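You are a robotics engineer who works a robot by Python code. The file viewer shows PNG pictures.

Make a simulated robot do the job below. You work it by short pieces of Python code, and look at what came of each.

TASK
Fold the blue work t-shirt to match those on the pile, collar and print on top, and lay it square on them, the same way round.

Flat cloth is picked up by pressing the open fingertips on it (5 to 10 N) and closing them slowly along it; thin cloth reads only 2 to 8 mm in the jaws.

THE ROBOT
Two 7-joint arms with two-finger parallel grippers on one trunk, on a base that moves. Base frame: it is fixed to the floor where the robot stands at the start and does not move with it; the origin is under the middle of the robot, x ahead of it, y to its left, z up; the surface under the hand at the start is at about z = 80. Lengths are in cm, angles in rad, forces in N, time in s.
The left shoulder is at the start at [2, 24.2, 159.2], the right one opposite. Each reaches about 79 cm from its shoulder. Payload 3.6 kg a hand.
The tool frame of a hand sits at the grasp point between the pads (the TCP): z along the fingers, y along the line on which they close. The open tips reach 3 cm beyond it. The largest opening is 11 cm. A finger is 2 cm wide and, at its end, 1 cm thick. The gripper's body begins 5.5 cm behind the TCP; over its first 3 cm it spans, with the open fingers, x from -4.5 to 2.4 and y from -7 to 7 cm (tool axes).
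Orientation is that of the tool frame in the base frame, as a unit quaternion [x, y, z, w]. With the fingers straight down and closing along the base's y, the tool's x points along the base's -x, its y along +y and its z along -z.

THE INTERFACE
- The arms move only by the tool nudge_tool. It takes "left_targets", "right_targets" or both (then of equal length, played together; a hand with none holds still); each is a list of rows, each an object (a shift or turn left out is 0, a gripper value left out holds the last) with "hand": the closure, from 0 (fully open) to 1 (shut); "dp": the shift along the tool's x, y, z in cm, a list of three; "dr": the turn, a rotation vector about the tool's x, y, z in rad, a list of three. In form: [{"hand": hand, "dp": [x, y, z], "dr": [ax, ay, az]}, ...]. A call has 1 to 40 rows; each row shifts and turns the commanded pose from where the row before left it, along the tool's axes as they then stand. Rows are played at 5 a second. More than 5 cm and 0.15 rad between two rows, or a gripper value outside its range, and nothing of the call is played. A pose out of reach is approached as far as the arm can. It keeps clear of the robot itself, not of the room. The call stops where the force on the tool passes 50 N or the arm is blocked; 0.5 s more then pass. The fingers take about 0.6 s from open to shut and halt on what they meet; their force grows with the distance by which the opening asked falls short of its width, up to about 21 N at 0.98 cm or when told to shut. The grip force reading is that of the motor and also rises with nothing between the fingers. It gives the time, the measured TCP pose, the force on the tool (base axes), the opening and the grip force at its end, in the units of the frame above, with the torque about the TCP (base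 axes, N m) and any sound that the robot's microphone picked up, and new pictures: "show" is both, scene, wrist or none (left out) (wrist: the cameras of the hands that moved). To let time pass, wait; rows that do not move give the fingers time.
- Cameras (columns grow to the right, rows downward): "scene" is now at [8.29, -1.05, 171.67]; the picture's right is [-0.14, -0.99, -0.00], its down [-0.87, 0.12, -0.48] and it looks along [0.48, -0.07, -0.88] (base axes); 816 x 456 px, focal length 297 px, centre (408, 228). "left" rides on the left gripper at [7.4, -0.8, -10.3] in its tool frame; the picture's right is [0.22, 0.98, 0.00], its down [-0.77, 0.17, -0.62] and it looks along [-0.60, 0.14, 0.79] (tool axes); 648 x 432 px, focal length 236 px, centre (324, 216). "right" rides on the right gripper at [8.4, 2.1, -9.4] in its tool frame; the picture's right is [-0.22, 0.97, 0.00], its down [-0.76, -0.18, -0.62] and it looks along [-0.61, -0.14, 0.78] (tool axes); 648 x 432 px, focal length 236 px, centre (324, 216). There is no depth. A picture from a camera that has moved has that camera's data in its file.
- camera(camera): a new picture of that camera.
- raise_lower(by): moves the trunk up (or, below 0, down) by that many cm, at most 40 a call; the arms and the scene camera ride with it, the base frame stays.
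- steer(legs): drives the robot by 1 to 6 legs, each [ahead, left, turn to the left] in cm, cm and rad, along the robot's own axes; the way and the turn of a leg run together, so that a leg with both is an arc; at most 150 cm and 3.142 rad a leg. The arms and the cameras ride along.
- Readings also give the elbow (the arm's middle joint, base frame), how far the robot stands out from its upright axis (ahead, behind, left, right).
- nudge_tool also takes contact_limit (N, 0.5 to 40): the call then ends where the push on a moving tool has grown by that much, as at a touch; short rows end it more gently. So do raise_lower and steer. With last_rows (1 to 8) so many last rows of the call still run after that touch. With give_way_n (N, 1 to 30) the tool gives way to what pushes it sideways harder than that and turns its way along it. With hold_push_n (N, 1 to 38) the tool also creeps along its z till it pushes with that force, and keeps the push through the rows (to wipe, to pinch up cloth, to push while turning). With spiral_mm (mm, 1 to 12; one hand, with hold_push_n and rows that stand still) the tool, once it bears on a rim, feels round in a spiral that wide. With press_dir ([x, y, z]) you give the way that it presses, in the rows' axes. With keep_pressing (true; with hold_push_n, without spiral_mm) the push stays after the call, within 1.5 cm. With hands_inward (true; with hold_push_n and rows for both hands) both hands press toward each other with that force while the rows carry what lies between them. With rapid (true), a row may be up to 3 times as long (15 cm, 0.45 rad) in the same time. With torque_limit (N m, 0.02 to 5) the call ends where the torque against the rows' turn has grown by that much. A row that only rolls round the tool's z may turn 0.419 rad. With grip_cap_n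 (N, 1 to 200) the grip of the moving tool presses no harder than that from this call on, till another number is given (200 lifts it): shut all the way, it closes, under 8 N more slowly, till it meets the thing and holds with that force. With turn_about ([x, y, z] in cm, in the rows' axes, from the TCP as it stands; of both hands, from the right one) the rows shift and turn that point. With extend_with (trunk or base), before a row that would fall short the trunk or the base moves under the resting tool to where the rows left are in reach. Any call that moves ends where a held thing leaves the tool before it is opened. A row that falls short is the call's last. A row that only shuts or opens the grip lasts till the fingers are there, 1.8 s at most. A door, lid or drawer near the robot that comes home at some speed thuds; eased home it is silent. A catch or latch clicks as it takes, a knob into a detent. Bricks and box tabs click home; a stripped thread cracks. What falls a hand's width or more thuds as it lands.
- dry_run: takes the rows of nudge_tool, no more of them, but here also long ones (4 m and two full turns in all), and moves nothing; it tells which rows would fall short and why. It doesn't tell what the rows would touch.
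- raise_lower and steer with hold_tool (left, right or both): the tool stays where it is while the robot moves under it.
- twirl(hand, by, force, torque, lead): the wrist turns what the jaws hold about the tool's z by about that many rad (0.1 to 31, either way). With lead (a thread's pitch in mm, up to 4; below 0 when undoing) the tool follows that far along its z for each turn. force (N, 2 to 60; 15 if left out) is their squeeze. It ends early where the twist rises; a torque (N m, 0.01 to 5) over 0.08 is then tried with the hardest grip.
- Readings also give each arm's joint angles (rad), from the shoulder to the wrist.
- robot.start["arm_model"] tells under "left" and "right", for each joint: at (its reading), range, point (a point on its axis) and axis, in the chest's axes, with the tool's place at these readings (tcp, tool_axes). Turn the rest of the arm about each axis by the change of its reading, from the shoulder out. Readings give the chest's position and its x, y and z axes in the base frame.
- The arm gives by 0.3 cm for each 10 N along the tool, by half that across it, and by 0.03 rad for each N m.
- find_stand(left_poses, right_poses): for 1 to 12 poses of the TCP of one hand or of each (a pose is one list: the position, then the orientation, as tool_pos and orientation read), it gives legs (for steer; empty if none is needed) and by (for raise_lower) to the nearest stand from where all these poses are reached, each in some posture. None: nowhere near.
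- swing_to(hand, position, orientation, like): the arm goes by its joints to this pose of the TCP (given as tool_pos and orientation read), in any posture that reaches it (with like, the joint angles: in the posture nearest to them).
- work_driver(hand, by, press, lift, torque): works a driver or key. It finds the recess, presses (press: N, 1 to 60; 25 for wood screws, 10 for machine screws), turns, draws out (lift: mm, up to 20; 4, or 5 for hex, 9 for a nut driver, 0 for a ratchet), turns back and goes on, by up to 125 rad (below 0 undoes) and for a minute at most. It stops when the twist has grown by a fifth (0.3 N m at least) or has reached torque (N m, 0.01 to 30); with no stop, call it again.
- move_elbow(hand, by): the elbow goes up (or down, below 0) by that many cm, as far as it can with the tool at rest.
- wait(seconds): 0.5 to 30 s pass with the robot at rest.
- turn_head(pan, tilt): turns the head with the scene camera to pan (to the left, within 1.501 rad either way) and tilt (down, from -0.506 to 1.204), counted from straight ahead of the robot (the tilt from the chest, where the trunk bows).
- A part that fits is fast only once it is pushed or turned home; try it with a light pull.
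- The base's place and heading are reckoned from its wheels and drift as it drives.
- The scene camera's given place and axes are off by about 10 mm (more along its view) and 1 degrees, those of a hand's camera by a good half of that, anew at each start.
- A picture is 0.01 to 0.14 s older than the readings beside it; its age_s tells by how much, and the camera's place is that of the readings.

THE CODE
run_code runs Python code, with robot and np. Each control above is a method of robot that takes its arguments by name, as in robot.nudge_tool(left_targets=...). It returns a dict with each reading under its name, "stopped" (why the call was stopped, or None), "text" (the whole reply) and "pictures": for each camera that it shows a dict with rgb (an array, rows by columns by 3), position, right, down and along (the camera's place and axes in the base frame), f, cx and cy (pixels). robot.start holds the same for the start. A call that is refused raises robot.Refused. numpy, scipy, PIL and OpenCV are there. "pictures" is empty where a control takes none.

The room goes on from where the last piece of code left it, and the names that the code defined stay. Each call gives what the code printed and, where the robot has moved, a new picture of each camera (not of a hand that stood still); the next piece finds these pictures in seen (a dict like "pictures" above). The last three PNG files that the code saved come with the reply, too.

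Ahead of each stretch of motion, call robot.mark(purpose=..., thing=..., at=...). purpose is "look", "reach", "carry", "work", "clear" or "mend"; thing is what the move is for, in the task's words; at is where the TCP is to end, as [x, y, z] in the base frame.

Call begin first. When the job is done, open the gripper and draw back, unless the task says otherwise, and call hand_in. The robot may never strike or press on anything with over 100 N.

Request:
begin()

```text
The code runs in /workdir/runs/start0.
clock: 0.0
left_tool_pos: [28.31, 4.72, 104.58]
left_orientation: [-0.003, 1.0, 0.002, 0.001]
left_contact_force: [0.0, 0.0, 0.0]
left_wrist_torque: [0.0, 0.0, 0.0]
left_finger_gap: 10.99
left_grasp_force: 0.1
left_joint angles: [0.003, -0.063, -0.585, 1.477, 0.524, -1.833, 1.173]
left_elbow: [4.6, 20.62, 128.2]
right_tool_pos: [42.06, -38.38, 113.43]
right_orientation: [0.001, 1.0, 0.001, 0.001]
right_contact_force: [0.0, 0.0, 0.0]
right_wrist_torque: [0.0, 0.0, 0.0]
right_finger_gap: 10.99
right_grasp_force: 0.0
right_joint angles: [0.654, 0.89, -1.04, 1.374, 1.508, -1.477, 0.843]
right_elbow: [16.31, -46.81, 142.9]
trunk travel left (down, up): [-70.5, 5.8]
robot x, y, heading: [-0.1, -0.31, 0.001]
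stands out: [48.0, 28.0, 30.0, 54.0]
chest position: [0.06, -0.04, 159.16]
chest axes: [[1.0, 0.0, -0.0013], [0.0, 1.0, 0.0002], [0.0013, -0.0002, 1.0]]
head pan, tilt: [-0.141, 1.066]
at 0 s; pictures: scene, right, left
```

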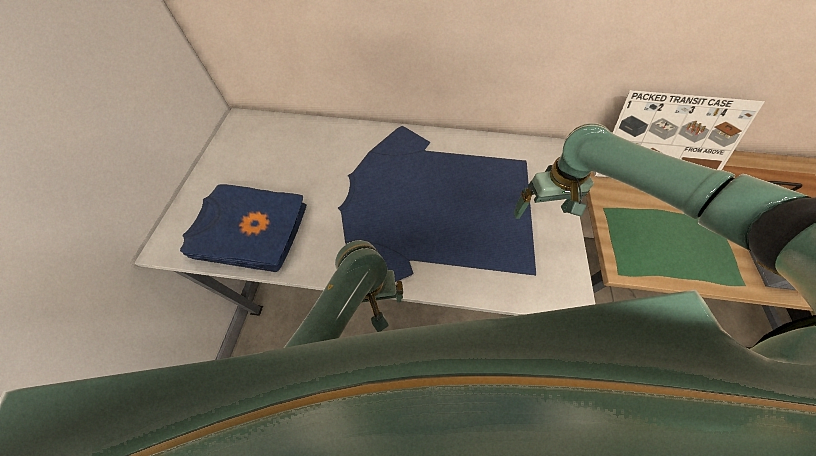

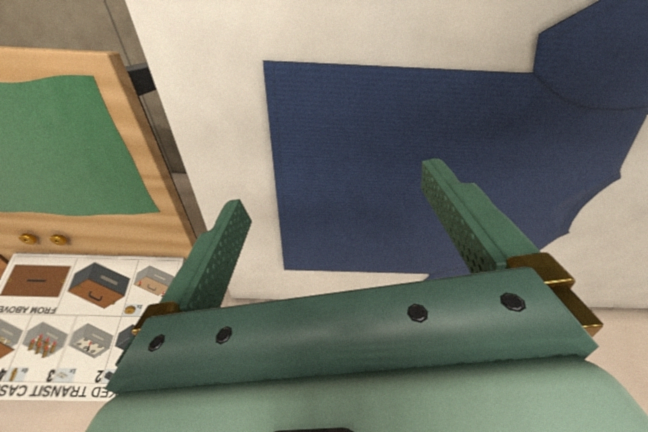

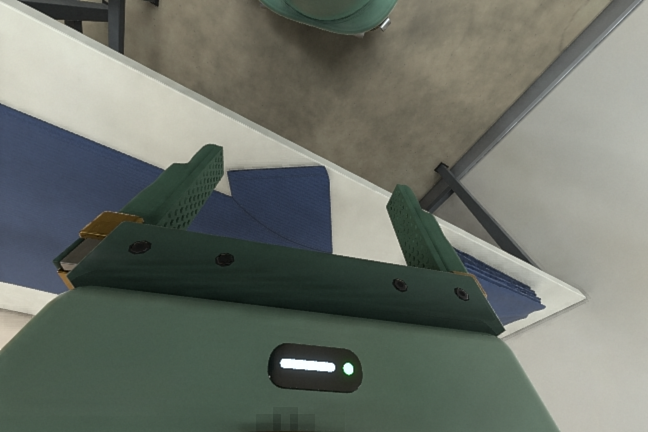

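```python
from PIL import Image, ImageDraw
import cv2, json
S=robot.start
print(S.keys())
P=S['pictures']
for k,v in P.items():
    print(k,{a:(b if a!='rgb' else b.shape) for a,b in v.items()})
im=Image.fromarray(P['scene']['rgb'])
im.crop((120,90,620,330)).resize((2000,960),Image.LANCZOS).save('a.png')
im.crop((170,170,320,285)).resize((1200,920),Image.LANCZOS).save('b.png')
print(S['arm_model'])
```

```text
dict_keys(['stopped', 'text', 'clock', 'left_tool_pos', 'left_orientation', 'left_contact_force', 'left_wrist_torque', 'left_finger_gap', 'left_grasp_force', 'left_joint angles', 'left_elbow', 'right_tool_pos', 'right_orientation', 'right_contact_force', 'right_wrist_torque', 'right_finger_gap', 'right_grasp_force', 'right_joint angles', 'right_elbow', 'trunk travel left (down, up)', 'robot x, y, heading', 'stands out', 'chest position', 'chest axes', 'head pan, tilt', 'pictures', 'arm_model'])
scene {'position': array([  8.29,  -1.05, 171.67]), 'right': array([-1.401e-01, -9.901e-01, -1.000e-04]), 'down': array([-0.8669,  0.1227, -0.4831]), 'along': array([ 0.4783, -0.0676, -0.8756]), 'f': 296.9, 'cx': 408.0, 'cy': 228.0, 'age_s': 0.037, 'rgb': (456, 816, 3)}
right {'position': array([ 33.55, -36.32, 122.79]), 'right': array([0.2255, 0.9743, 0.0046]), 'down': array([ 0.7623, -0.1794,  0.6218]), 'along': array([ 0.6066, -0.1368, -0.7832]), 'f': 236.5, 'cx': 324.0, 'cy': 216.0, 'age_s': 0.013, 'rgb': (432, 648, 3)}
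left {'position': array([ 20.87,   3.83, 114.79]), 'right': array([-0.229 ,  0.9734,  0.0103]), 'down': array([0.7642, 0.1732, 0.6212]), 'along': array([ 0.6029,  0.1502, -0.7836]), 'f': 236.5, 'cx': 324.0, 'cy': 216.0, 'age_s': 0.017, 'rgb': (432, 648, 3)}
{'left': {'at': [0.00384, -0.06231, -0.58399, 1.47672, 0.52342, -1.83277, 1.17251], 'range': [[-1.15192, 2.96706], [-0.40143, 2.56563], [-2.56563, 2.56563], [0.03491, 2.51327], [-2.86234, 2.86234], [-2.86234, 2.86234], [-3.00197, 3.00197]], 'point': [[1.96, 17.4, 0.02], [1.96, 24.2, 0.02], [2.0, 23.62, -9.32], [4.52, 20.65, -31.01], [11.96, 15.51, -34.43], [28.23, 4.67, -35.53], [28.24, 4.69, -41.03]], 'axis': [[0.0, -1.0, 0.0002], [1.0, 0.0, 0.0042], [-0.0042, 0.0624, 0.998], [-0.5515, -0.8327, 0.0498], [-0.8309, 0.5536, 0.0561], [-0.7971, -0.3431, 0.497], [-0.0024, -0.0038, 1.0]], 'slides': [False, False, False, False, False, False, False], 'tcp': [28.28, 4.74, -54.53], 'tool_axes': [[-1.0, -0.0067, -0.0024], [-0.0067, 1.0, 0.0038], [0.0024, 0.0038, -1.0]]}, 'right': {'at': [0.65397, 0.88959, -1.04022, 1.37427, 1.50744, -1.4762, 0.84264], 'range': [[-1.15192, 2.96706], [-0.40143, 2.56563], [-2.56563, 2.56563], [0.03491, 2.51327], [-2.86234, 2.86234], [-2.86234, 2.86234], [-3.00197, 3.00197]], 'point': [[1.96, -17.34, 0.03], [1.96, -24.14, 0.03], [5.54, -31.41, -4.65], [16.27, -46.8, -16.21], [24.91, -45.82, -20.43], [41.92, -38.35, -26.64], [41.95, -38.35, -32.14]], 'axis': [[0.0, -1.0, 0.0002], [-0.7935, -0.0001, -0.6086], [0.3833, -0.7769, -0.4996], [0.4452, -0.3185, 0.8369], [0.8685, 0.381, -0.317], [0.6471, -0.577, -0.4984], [0.0039, 0.0014, -1.0]], 'slides': [False, False, False, False, False, False, False], 'tcp': [42.0, -38.33, -45.64], 'tool_axes': [[-1.0, 0.0021, -0.0039], [0.0021, 1.0, 0.0014], [0.0039, 0.0014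, -1.0]]}}
at 0 s; pictures: a.png, b.png
```

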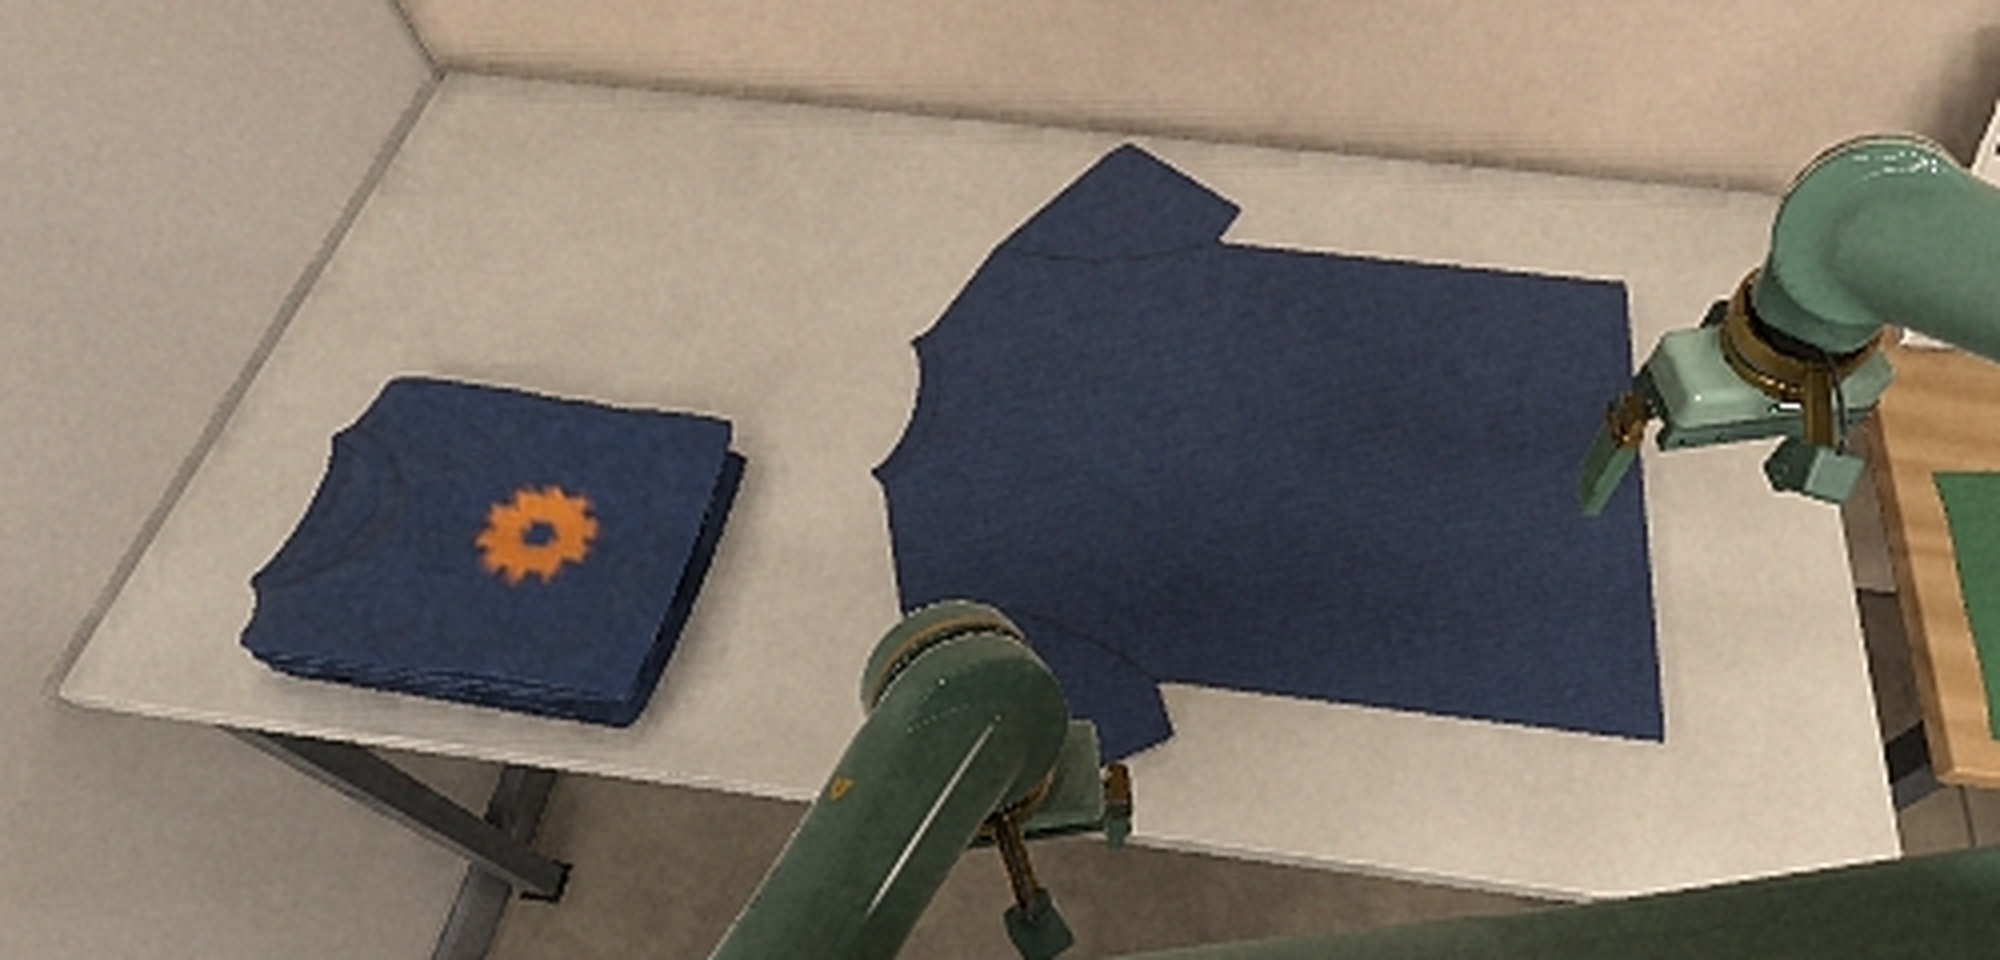

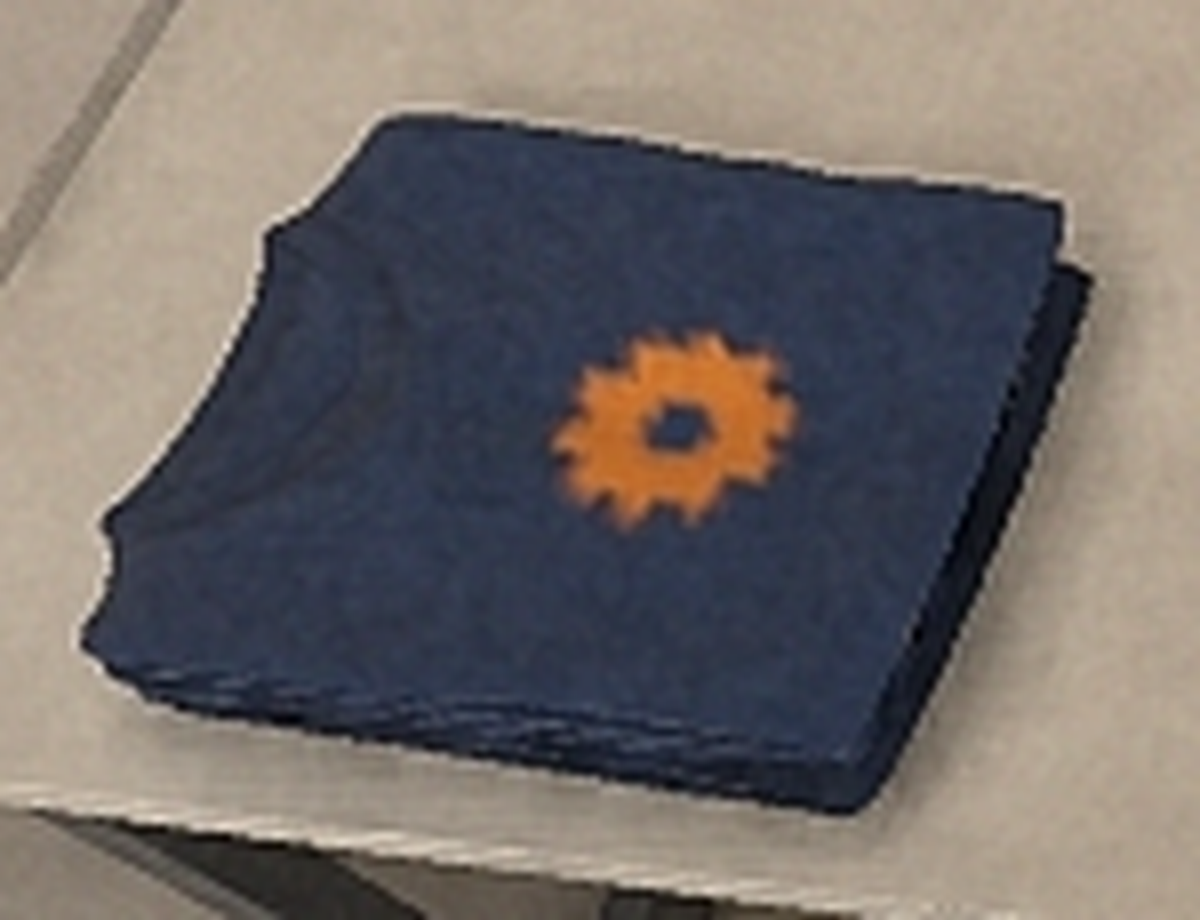

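```python
def ray(p,u,v):
    d=np.array(p['along'])+np.array(p['right'])*(u-p['cx'])/p['f']+np.array(p['down'])*(v-p['cy'])/p['f']
    return np.array(p['position'],float),d
def bp(p,u,v,z=80):
    o,d=ray(p,u,v); return o+d*(z-o[2])/d[2]
def proj(p,X):
    d=np.array(X,float)-p['position']; a=d@p['along']
    return np.stack([p['cx']+p['f']*(d@p['right'])/a,p['cy']+p['f']*(d@p['down'])/a],-1)
def ortho(p,z=80,xr=(15,115),yr=(-70,100),s=10,grid=10,name=None,gain=1.0):
    xs=np.arange(xr[1],xr[0],-1/s); ys=np.arange(yr[1],yr[0],-1/s)
    X,Y=np.meshgrid(xs,ys,indexing='ij')
    W=np.stack([X,Y,np.full_like(X,z)],-1)
    uv=proj(p,W).astype(np.float32)
    o=cv2.remap(p['rgb'],uv[...,0],uv[...,1],cv2.INTER_CUBIC)
    o[((W-p['position'])@p['along'])<=0]=0
    if gain!=1: o=(255*(o/255.)**(1/gain)).astype(np.uint8)
    im=Image.fromarray(o)
    if grid:
        d=ImageDraw.Draw(im,'RGBA')
        for x in range(int(np.ceil(xr[0]/grid))*grid,int(xr[1])+1,grid):
            d.line([(0,(xr[1]-x)*s),(im.width,(xr[1]-x)*s)],fill=(255,255,0,70)); d.text((2,(xr[1]-x)*s),str(x),fill=(255,0,0))
        for y in range(int(np.ceil(yr[0]/grid))*grid,int(yr[1])+1,grid):
            d.line([((yr[1]-y)*s,0),((yr[1]-y)*s,im.height)],fill=(255,255,0,70)); d.text(((yr[1]-y)*s+2,2),str(y),fill=(255,0,0))
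    if name: im.save(name)
    return im
ortho(P['scene'],name='a.png',gain=1.4);ortho(P['left'],name='b.png',gain=1.4);ortho(P['right'],name='c.png',gain=1.4)
```

```text
at 0 s; pictures: a.png, b.png, c.png
```

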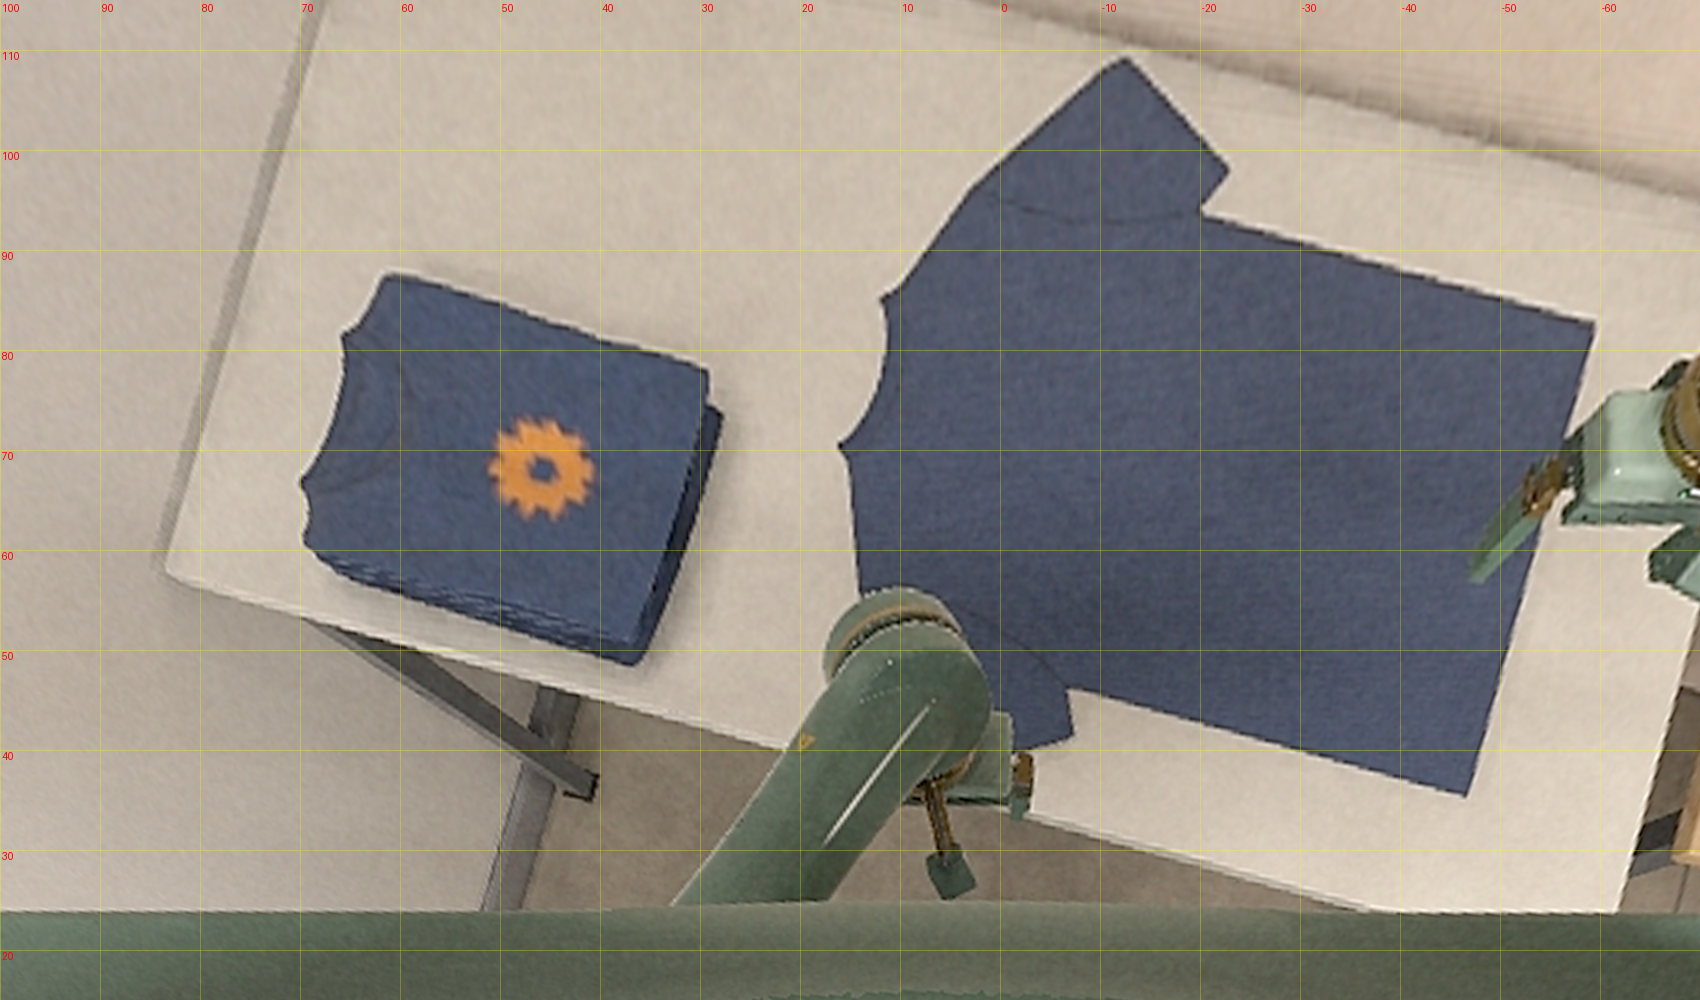

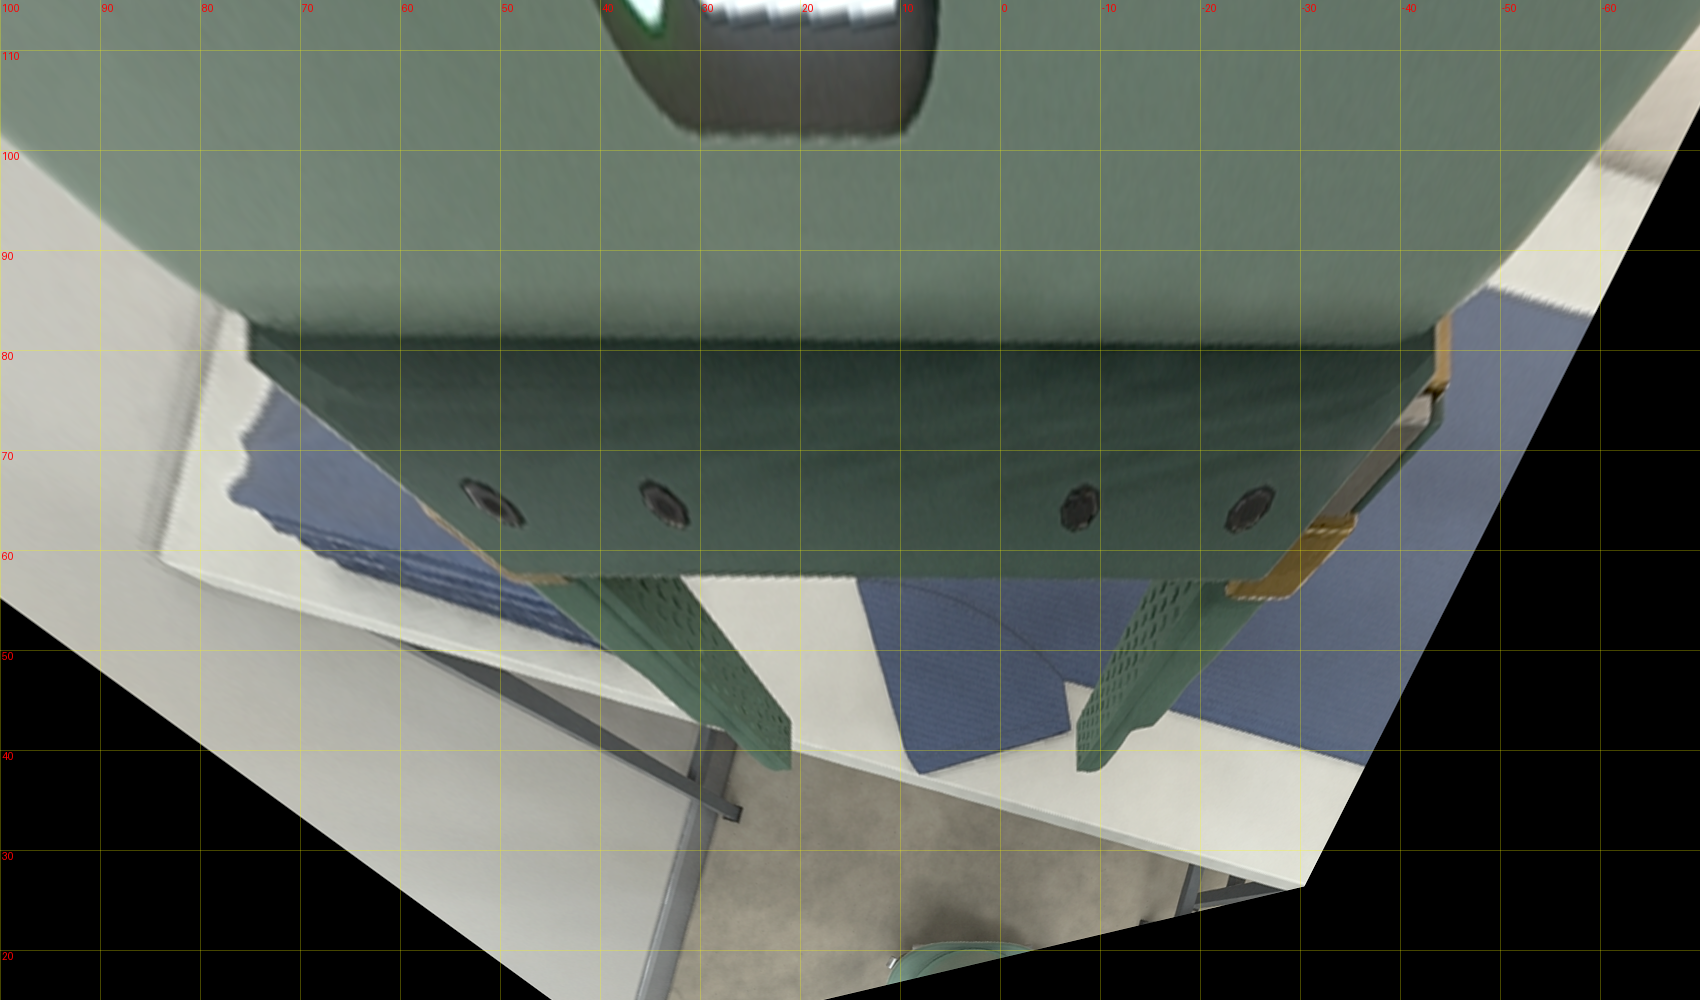

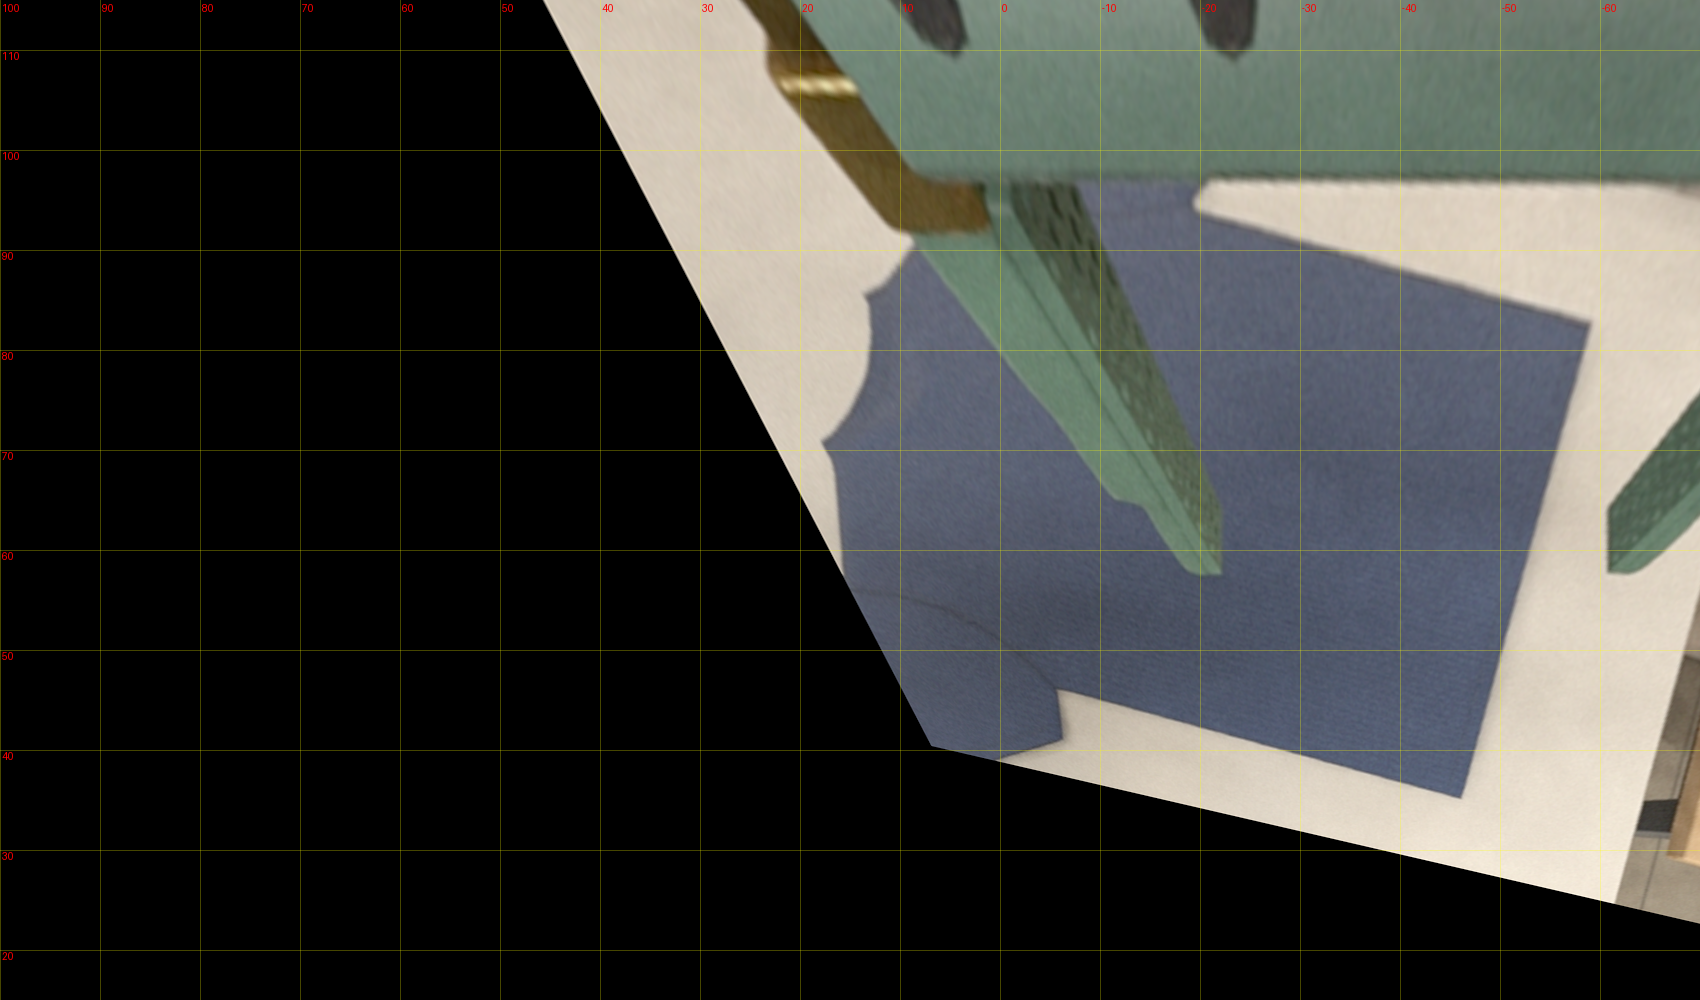

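```python
from scipy.spatial.transform import Rotation as Rot, Slerp
TH=np.radians(-15.2)
A=np.array([np.cos(TH),np.sin(TH),0]);B=np.array([-np.sin(TH),np.cos(TH),0]);Z=np.array([0,0,1.])
def W(a,b,z): return a*A+b*B+z*Z
def T(p): p=np.array(p,float); return np.stack([p@A,p@B,p@Z],-1)
def tortho(p,z=80,ar=(25,115),br=(-55,100),s=11,grid=10,name=None,gain=1.4):
    xs=np.arange(ar[1],ar[0],-1/s); ys=np.arange(br[1],br[0],-1/s)
    X,Y=np.meshgrid(xs,ys,indexing='ij')
    Wd=X[...,None]*A+Y[...,None]*B+z*Z
    uv=proj(p,Wd).astype(np.float32)
    o=cv2.remap(p['rgb'],uv[...,0]-0.5,uv[...,1]-0.5,cv2.INTER_CUBIC)
    o[((Wd-p['position'])@p['along'])<=0]=0
    if gain!=1: o=(255*(o/255.)**(1/gain)).astype(np.uint8)
    im=Image.fromarray(o)
    if grid:
        d=ImageDraw.Draw(im,'RGBA')
        for x in range(int(np.ceil(ar[0]/grid))*grid,int(ar[1])+1,grid):
            d.line([(0,(ar[1]-x)*s),(im.width,(ar[1]-x)*s)],fill=(255,255,0,60)); d.text((2,(ar[1]-x)*s),str(x),fill=(255,0,0))
        for y in range(int(np.ceil(br[0]/grid))*grid,int(br[1])+1,grid):
            d.line([((br[1]-y)*s,0),((br[1]-y)*s,im.height)],fill=(255,255,0,60)); d.text(((br[1]-y)*s+2,2),str(y),fill=(255,0,0))
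    if name: im.save(name)
    return im
tortho(P['scene'],name='a.png')
def tri(obs):
    M=np.zeros((3,3));v=np.zeros(3)
    for p,u,w in obs:
        o,d=ray(p,u,w);d=d/np.linalg.norm(d);Q=np.eye(3)-np.outer(d,d);M+=Q;v+=Q@o
    return np.linalg.solve(M,v)
def w2(p,x,y): 
    u=proj(p,[x,y,80]); return (p,u[0],u[1])
print('collar near pile',T(tri([w2(P['scene'],66.8,70),w2(P['left'],71,76)])))
print('shoulder near pile',T(tri([w2(P['scene'],60.7,69.7),w2(P['left'],65.6,77.2)])))
print('hem',T(tri([w2(P['scene'],35.3,-46.6),w2(P['right'],35.2,-46.1)])))
print('armpit',T(tri([w2(P['scene'],46.3,-6.8),w2(P['right'],46.1,-5.7),w2(P['left'],46.9,-6.4)])))
# tool orientation: yaw about vertical relative to table axes, lean = fingers leaning toward +a (la) and +b (lb)
R0=Rot.from_quat([0,1,0,0])
def ori(yaw=0,la=0,lb=0):
    return Rot.from_rotvec(A*np.radians(lb))*Rot.from_rotvec(-B*np.radians(la))*Rot.from_rotvec(Z*(TH+np.radians(yaw)))*R0
print(ori(0,20,0).apply([0,0,1]),ori(0,0,20).apply([0,0,1]))
def pose(a,b,z,**k): return list(W(a,b,z))+list(ori(**k).as_quat())
for aa in (90,95,100,104):
  for la in (0,20):
    r=robot.find_stand(left_poses=[pose(aa,14,83,la=la),pose(65,14,85)],right_poses=[pose(min(aa,94),-33,83,la=la),pose(75,-33,85)])
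    print(aa,la,r['text'] if isinstance(r,dict) else r)
```

```text
collar near pile [44.36440899 80.70228013 84.72003545]
shoulder near pile [38.67978403 77.97369436 85.7621497 ]
hem [ 45.88506423 -35.14960146  81.09277077]
armpit [46.00234534  5.85643826 81.02355857]
[ 0.33005508 -0.08967398 -0.93969262] [ 0.08967398  0.33005508 -0.93969262]
90 0 legs: None
by: None
90 20 legs: [[22.5, -15.0, 0.0], [0.0, 0.0, -0.262]]
by: -40.0
95 0 legs: None
by: None
95 20 legs: None
by: None
100 0 legs: None
by: None
100 20 legs: None
by: None
104 0 legs: None
by: None
104 20 legs: None
by: None
at 0 s; pictures: scene, a.png
```

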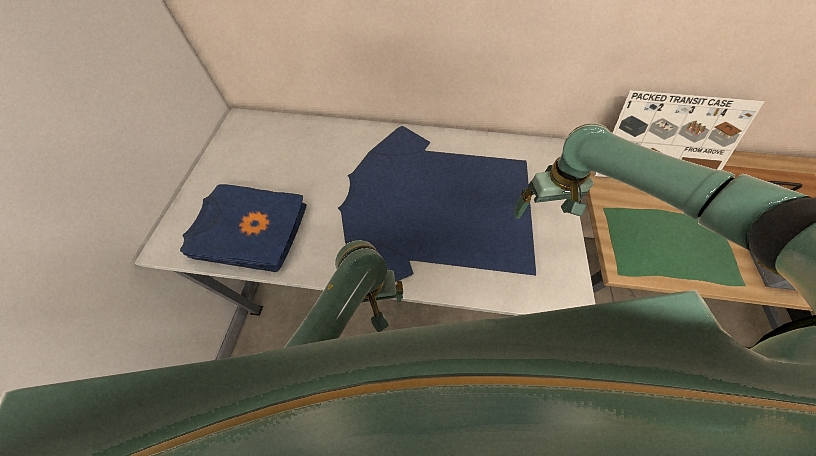

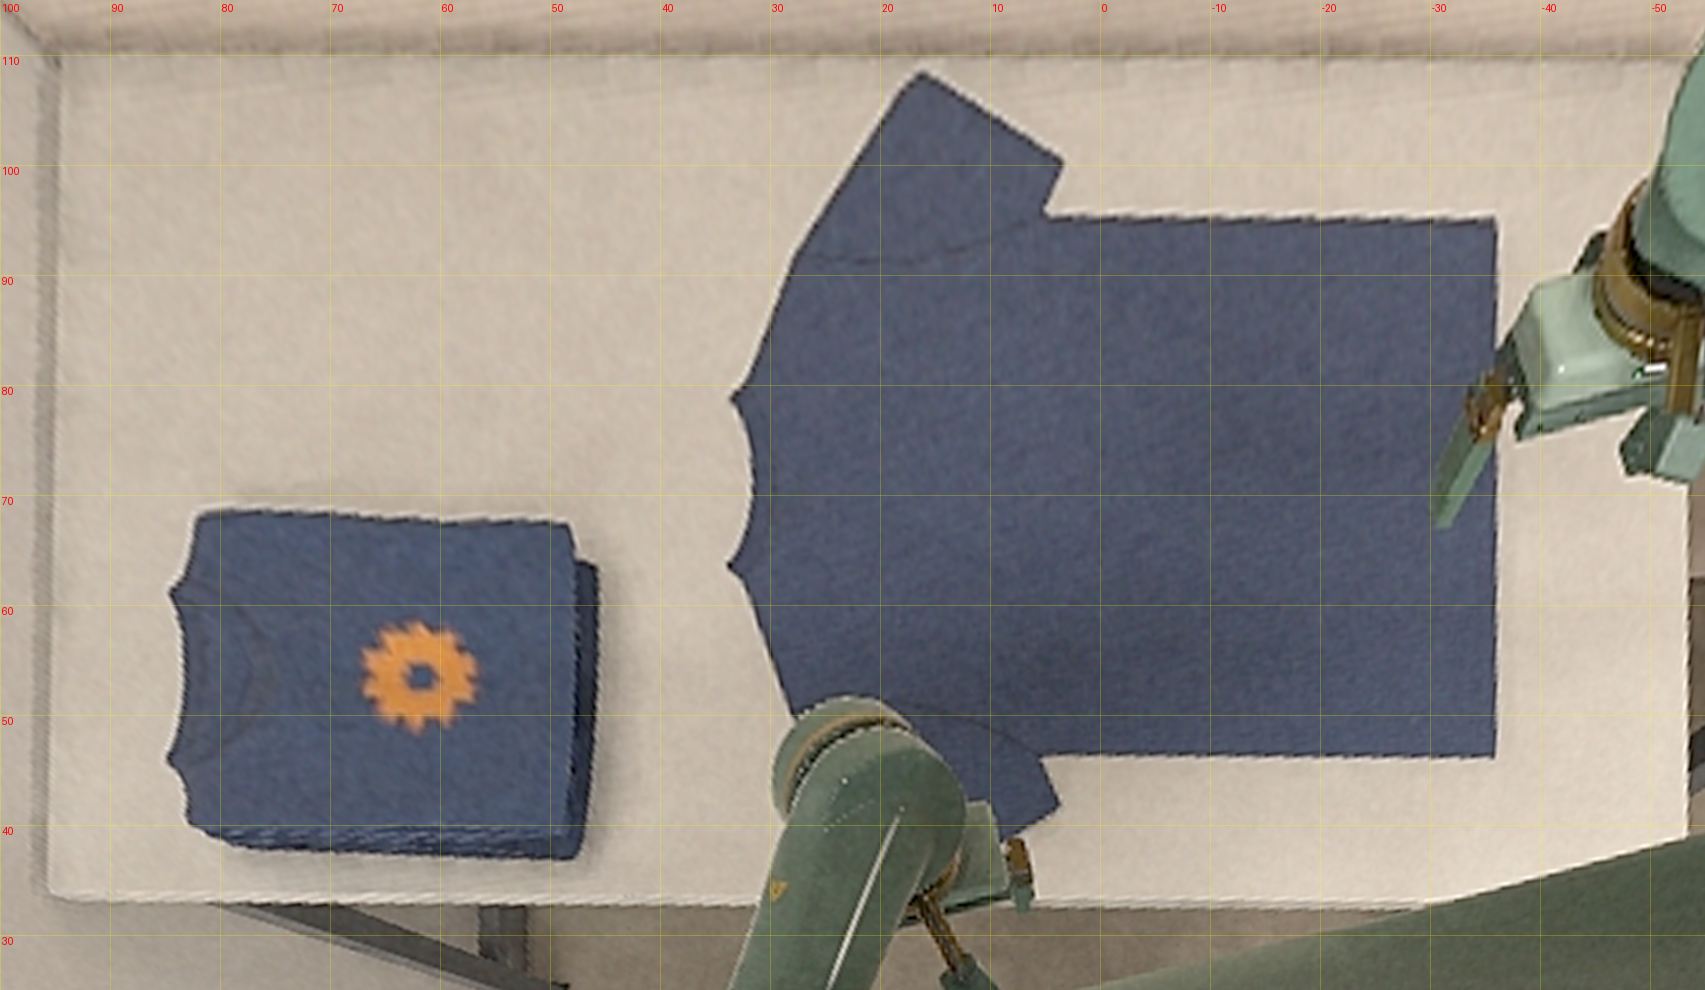

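```python
def fs(L,Rr):
    r=robot.find_stand(left_poses=L,right_poses=Rr)
    if r.get('legs') is None: return None
    x=np.array([-0.1,-0.31,0.]);h=0
    for l in r['legs']:
        if abs(l[2])>1e-6 and (abs(l[0])+abs(l[1]))>0: print('arc',l)
        x[:2]+=np.array([[np.cos(h),-np.sin(h)],[np.sin(h),np.cos(h)]])@l[:2];h+=l[2]
    return np.round(T(x)[:2],1),round(np.degrees(h),1),r['by']
for aa in (65,75,80,85,90,95,100):
  for la in (0,20,35,50):
    print(aa,la,fs([pose(aa,14,83,la=la)],[pose(min(aa,94),-33,83,la=la)]))
```

```text
65 0 (array([16.4, -3.6]), np.float64(0.0), -50.0)
65 20 (array([ 9.2, -5.6]), np.float64(0.0), -50.0)
65 35 (array([-0. , -0.3]), np.float64(0.0), -60.0)
65 50 (array([-0. , -0.3]), np.float64(0.0), -60.0)
75 0 (array([23.7, -1.7]), np.float64(-15.0), -40.0)
75 20 (array([25.6, -8.9]), np.float64(0.0), -40.0)
75 35 (array([16.4, -3.6]), np.float64(0.0), -50.0)
75 50 (array([7.2, 1.6]), np.float64(0.0), -60.0)
80 0 (array([25.6, -8.9]), np.float64(-15.0), -40.0)
80 20 (array([16.4, -3.6]), np.float64(-15.0), -50.0)
80 35 (array([25.6, -8.9]), np.float64(0.0), -40.0)
80 50 (array([16.4, -3.6]), np.float64(0.0), -50.0)
85 0 (array([25.6, -8.9]), np.float64(-15.0), -40.0)
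85 20 (array([25.6, -8.9]), np.float64(-15.0), -40.0)
85 35 (array([16.4, -3.6]), np.float64(-15.0), -50.0)
85 50 (array([16.4, -3.6]), np.float64(-15.0), -50.0)
90 0 None
90 20 (array([25.6, -8.9]), np.float64(-15.0), -40.0)
90 35 (array([25.6, -8.9]), np.float64(-15.0), -40.0)
90 50 (array([25.6, -8.9]), np.float64(-15.0), -40.0)
95 0 None
95 20 None
95 35 (array([25.6, -8.9]), np.float64(-15.0), -40.0)
95 50 (array([25.6, -8.9]), np.float64(-15.0), -40.0)
100 0 None
100 20 None
100 35 None
100 50 None
at 0 s; pictures: scene
```

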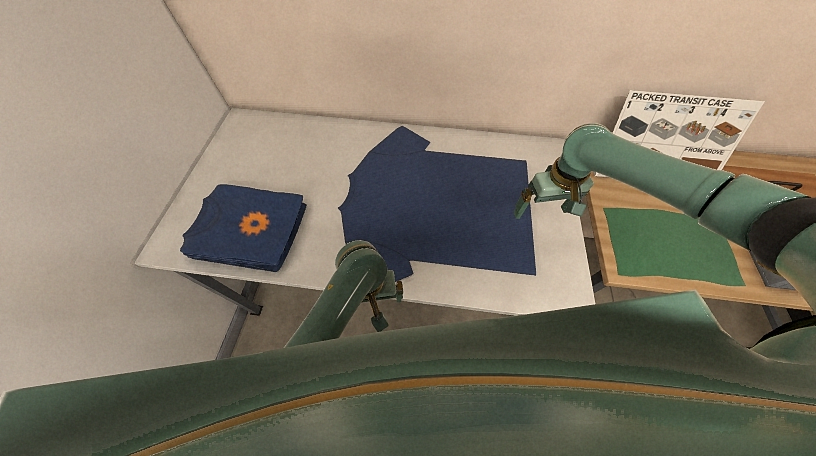

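```python
ST={'r':S}
def upd(r,show=True):
    ST['r']=r
    if show:
        print('stopped',r.get('stopped'),'t',r['clock'],'base',r['robot x, y, heading'],'T',np.round(T(list(r['robot x, y, heading'][:2])+[0])[:2],1),'chest',r['chest position'],'out',r['stands out'])
        for h in ('left','right'):
            print(' ',h,'abz',np.round(T(r[h+'_tool_pos']),2),'zaxis',np.round(T(Rot.from_quat(r[h+'_orientation']).apply([0,0,1])),2),'F',np.round(T(r[h+'_contact_force']),1),'gap',r[h+'_finger_gap'],'grip',r[h+'_grasp_force'],'elbow',np.round(T(r[h+'_elbow']),0),'q',np.round(r[h+'_joint angles'],2))
    return r
def cur(h): 
    r=ST['r']; return np.array(r[h+'_tool_pos'],float),Rot.from_quat(r[h+'_orientation'])
def leg_to(a,b,head):
    x,y,h=ST['r']['robot x, y, heading']; d=W(a,b,0)[:2]-[x,y]
    d=np.array([[np.cos(h),np.sin(h)],[-np.sin(h),np.cos(h)]])@d; th=TH+np.radians(head)-h
    if abs(th)<1e-4: return [float(d[0]),float(d[1]),0.]
    M=np.array([[np.sin(th),-(1-np.cos(th))],[1-np.cos(th),np.sin(th)]])/th
    v=np.linalg.solve(M,d); return [float(v[0]),float(v[1]),float(th)]
l=leg_to(2,-8,0);print(l)
robot.mark(purpose='reach',thing='blue work t-shirt',at=list(W(38,15.5,90)))
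r=upd(robot.steer(legs=[l]))
P1=r['pictures']['scene']
r=upd(robot.raise_lower(by=-37,hold_tool='both'))
```

```text
[0.9814623003081258, -7.8975383016531095, -0.2662900463031381]
stopped None t 2.8 base [0.03, -7.54, -0.279] T [ 2.  -7.3] chest [0.07, -7.85, 159.18] out [48.0, 30.0, 31.0, 54.0]
  left abz [ 30.41  -3.24 104.53] zaxis [ 0.  0. -1.] F [ 0.  -0.1  0. ] gap 10.99 grip 0.0 elbow [  8.  15. 128.] q [ 0.05  0.   -0.67  1.48  0.6  -1.83  1.25]
  right abz [ 43.51 -46.53 113.43] zaxis [ 0.  0. -1.] F [-0.1  0.1 -0.2] gap 10.99 grip 0.1 elbow [ 18. -55. 143.] q [ 0.65  0.89 -1.04  1.38  1.51 -1.48  0.84]
stopped None t 4.3 base [0.03, -7.53, -0.279] T [ 2.  -7.3] chest [0.1, -7.9, 153.79] out [48.0, 30.0, 30.0, 56.0]
  left abz [ 30.42  -3.28 104.57] zaxis [-0.  0. -1.] F [-0.   0.1  0.1] gap 10.99 grip 0.0 elbow [  7.  13. 123.] q [ 0.   -0.05 -0.6   1.68  0.68 -2.1   1.32]
  right abz [ 43.53 -46.56 113.49] zaxis [ 0.  0. -1.] F [ 0.4 -0.2 -0.2] gap 10.99 grip 0.1 elbow [ 17. -56. 140.] q [ 0.71  0.98 -1.03  1.53  1.61 -1.61  0.95]
at 4 s; pictures: scene, right, left
```

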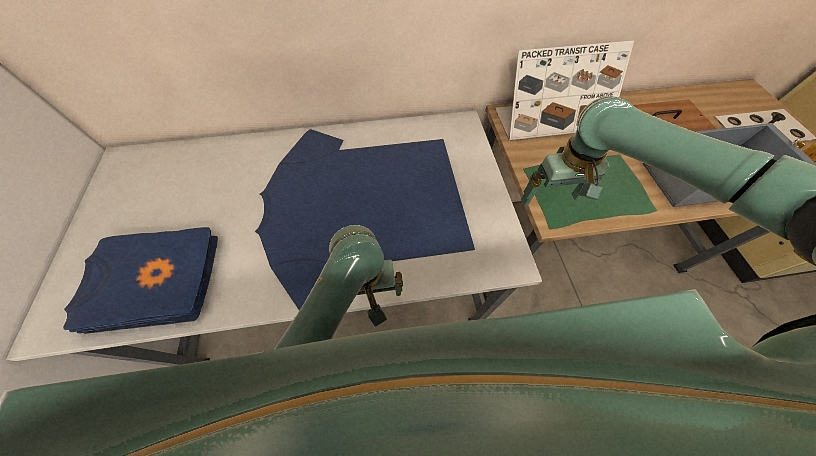

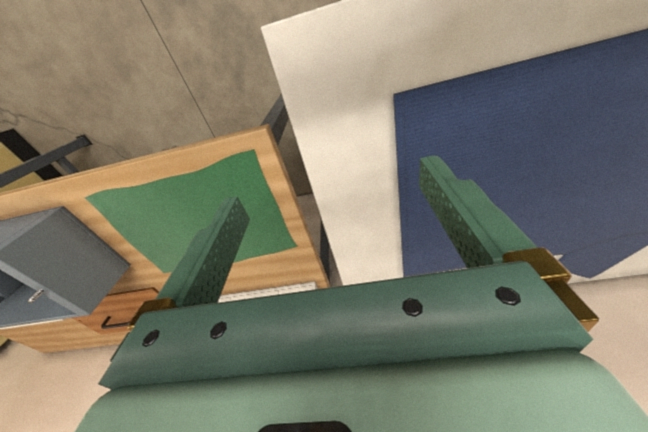

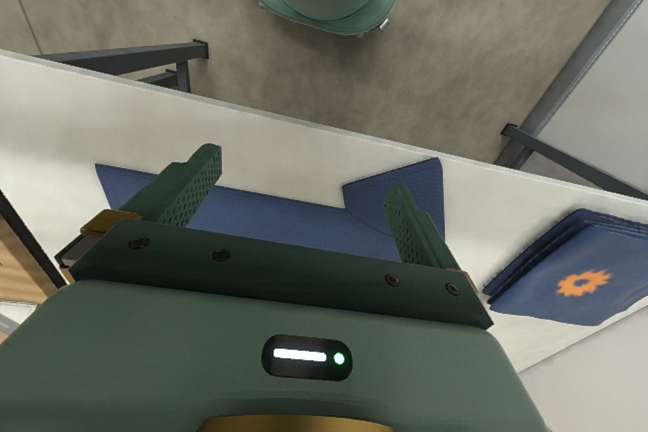

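```python
print(r['text'])
P2=dict(seen)
for k,v in seen.items(): print(k,{a:(b if a!='rgb' else b.shape) for a,b in v.items()})
tortho(seen['scene'],name='a.png');tortho(seen['left'],name='b.png')
Image.fromarray(seen['left']['rgb']).crop((450,170,648,350)).resize((1188,1080),Image.LANCZOS).save('c.png')
```

```text
clock: 4.3
left_tool_pos: [28.5, -11.14, 104.57]
left_orientation: [0.136, 0.991, 0.002, 0.0]
left_contact_force: [0.0, 0.1, 0.1]
left_wrist_torque: [-0.02, 0.01, 0.0]
left_finger_gap: 10.99
left_grasp_force: 0.0
left_joint angles: [0.0, -0.047, -0.602, 1.677, 0.675, -2.105, 1.325]
left_elbow: [9.99, 11.08, 122.72]
left hand out of reach, approached as far as the arm can: row 1
right_tool_pos: [29.8, -56.34, 113.49]
right_orientation: [0.141, 0.99, 0.001, 0.001]
right_contact_force: [0.3, -0.3, -0.2]
right_wrist_torque: [0.04, 0.03, 0.0]
right_finger_gap: 10.99
right_grasp_force: 0.1
right_joint angles: [0.714, 0.977, -1.026, 1.529, 1.611, -1.609, 0.953]
right_elbow: [1.92, -58.99, 140.01]
trunk travel left (down, up): [-65.0, 11.3]
robot x, y, heading: [0.03, -7.53, -0.279]
stands out: [48.0, 30.0, 30.0, 56.0]
chest position: [0.1, -7.9, 153.79]
chest axes: [[0.9611, -0.2762, -0.0033], [0.2762, 0.9611, 0.0002], [0.0031, -0.001, 1.0]]
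head pan, tilt: [-0.141, 1.066]
scene {'position': array([  7.73, -11.17, 166.29]), 'right': array([-4.081e-01, -9.129e-01, -1.000e-04]), 'down': array([-0.7994,  0.3574, -0.483 ]), 'along': array([ 0.441 , -0.197 , -0.8756]), 'f': 296.9, 'cx': 408.0, 'cy': 228.0, 'age_s': 0.041, 'rgb': (456, 816, 3)}
right {'position': array([ 22.37, -51.98, 122.91]), 'right': array([0.486 , 0.874 , 0.0043]), 'down': array([ 0.6831, -0.3829,  0.6219]), 'along': array([ 0.5452, -0.2993, -0.783 ]), 'f': 236.5, 'cx': 324.0, 'cy': 216.0, 'age_s': 0.017, 'rgb': (432, 648, 3)}
left {'position': array([ 21.04,  -9.78, 114.97]), 'right': array([0.0476, 0.9988, 0.0116]), 'down': array([ 0.7827, -0.0446,  0.6208]), 'along': array([ 0.6206, -0.0205, -0.7839]), 'f': 236.5, 'cx': 324.0, 'cy': 216.0, 'age_s': 0.021, 'rgb': (432, 648, 3)}
at 4 s; pictures: a.png, b.png, c.png
```

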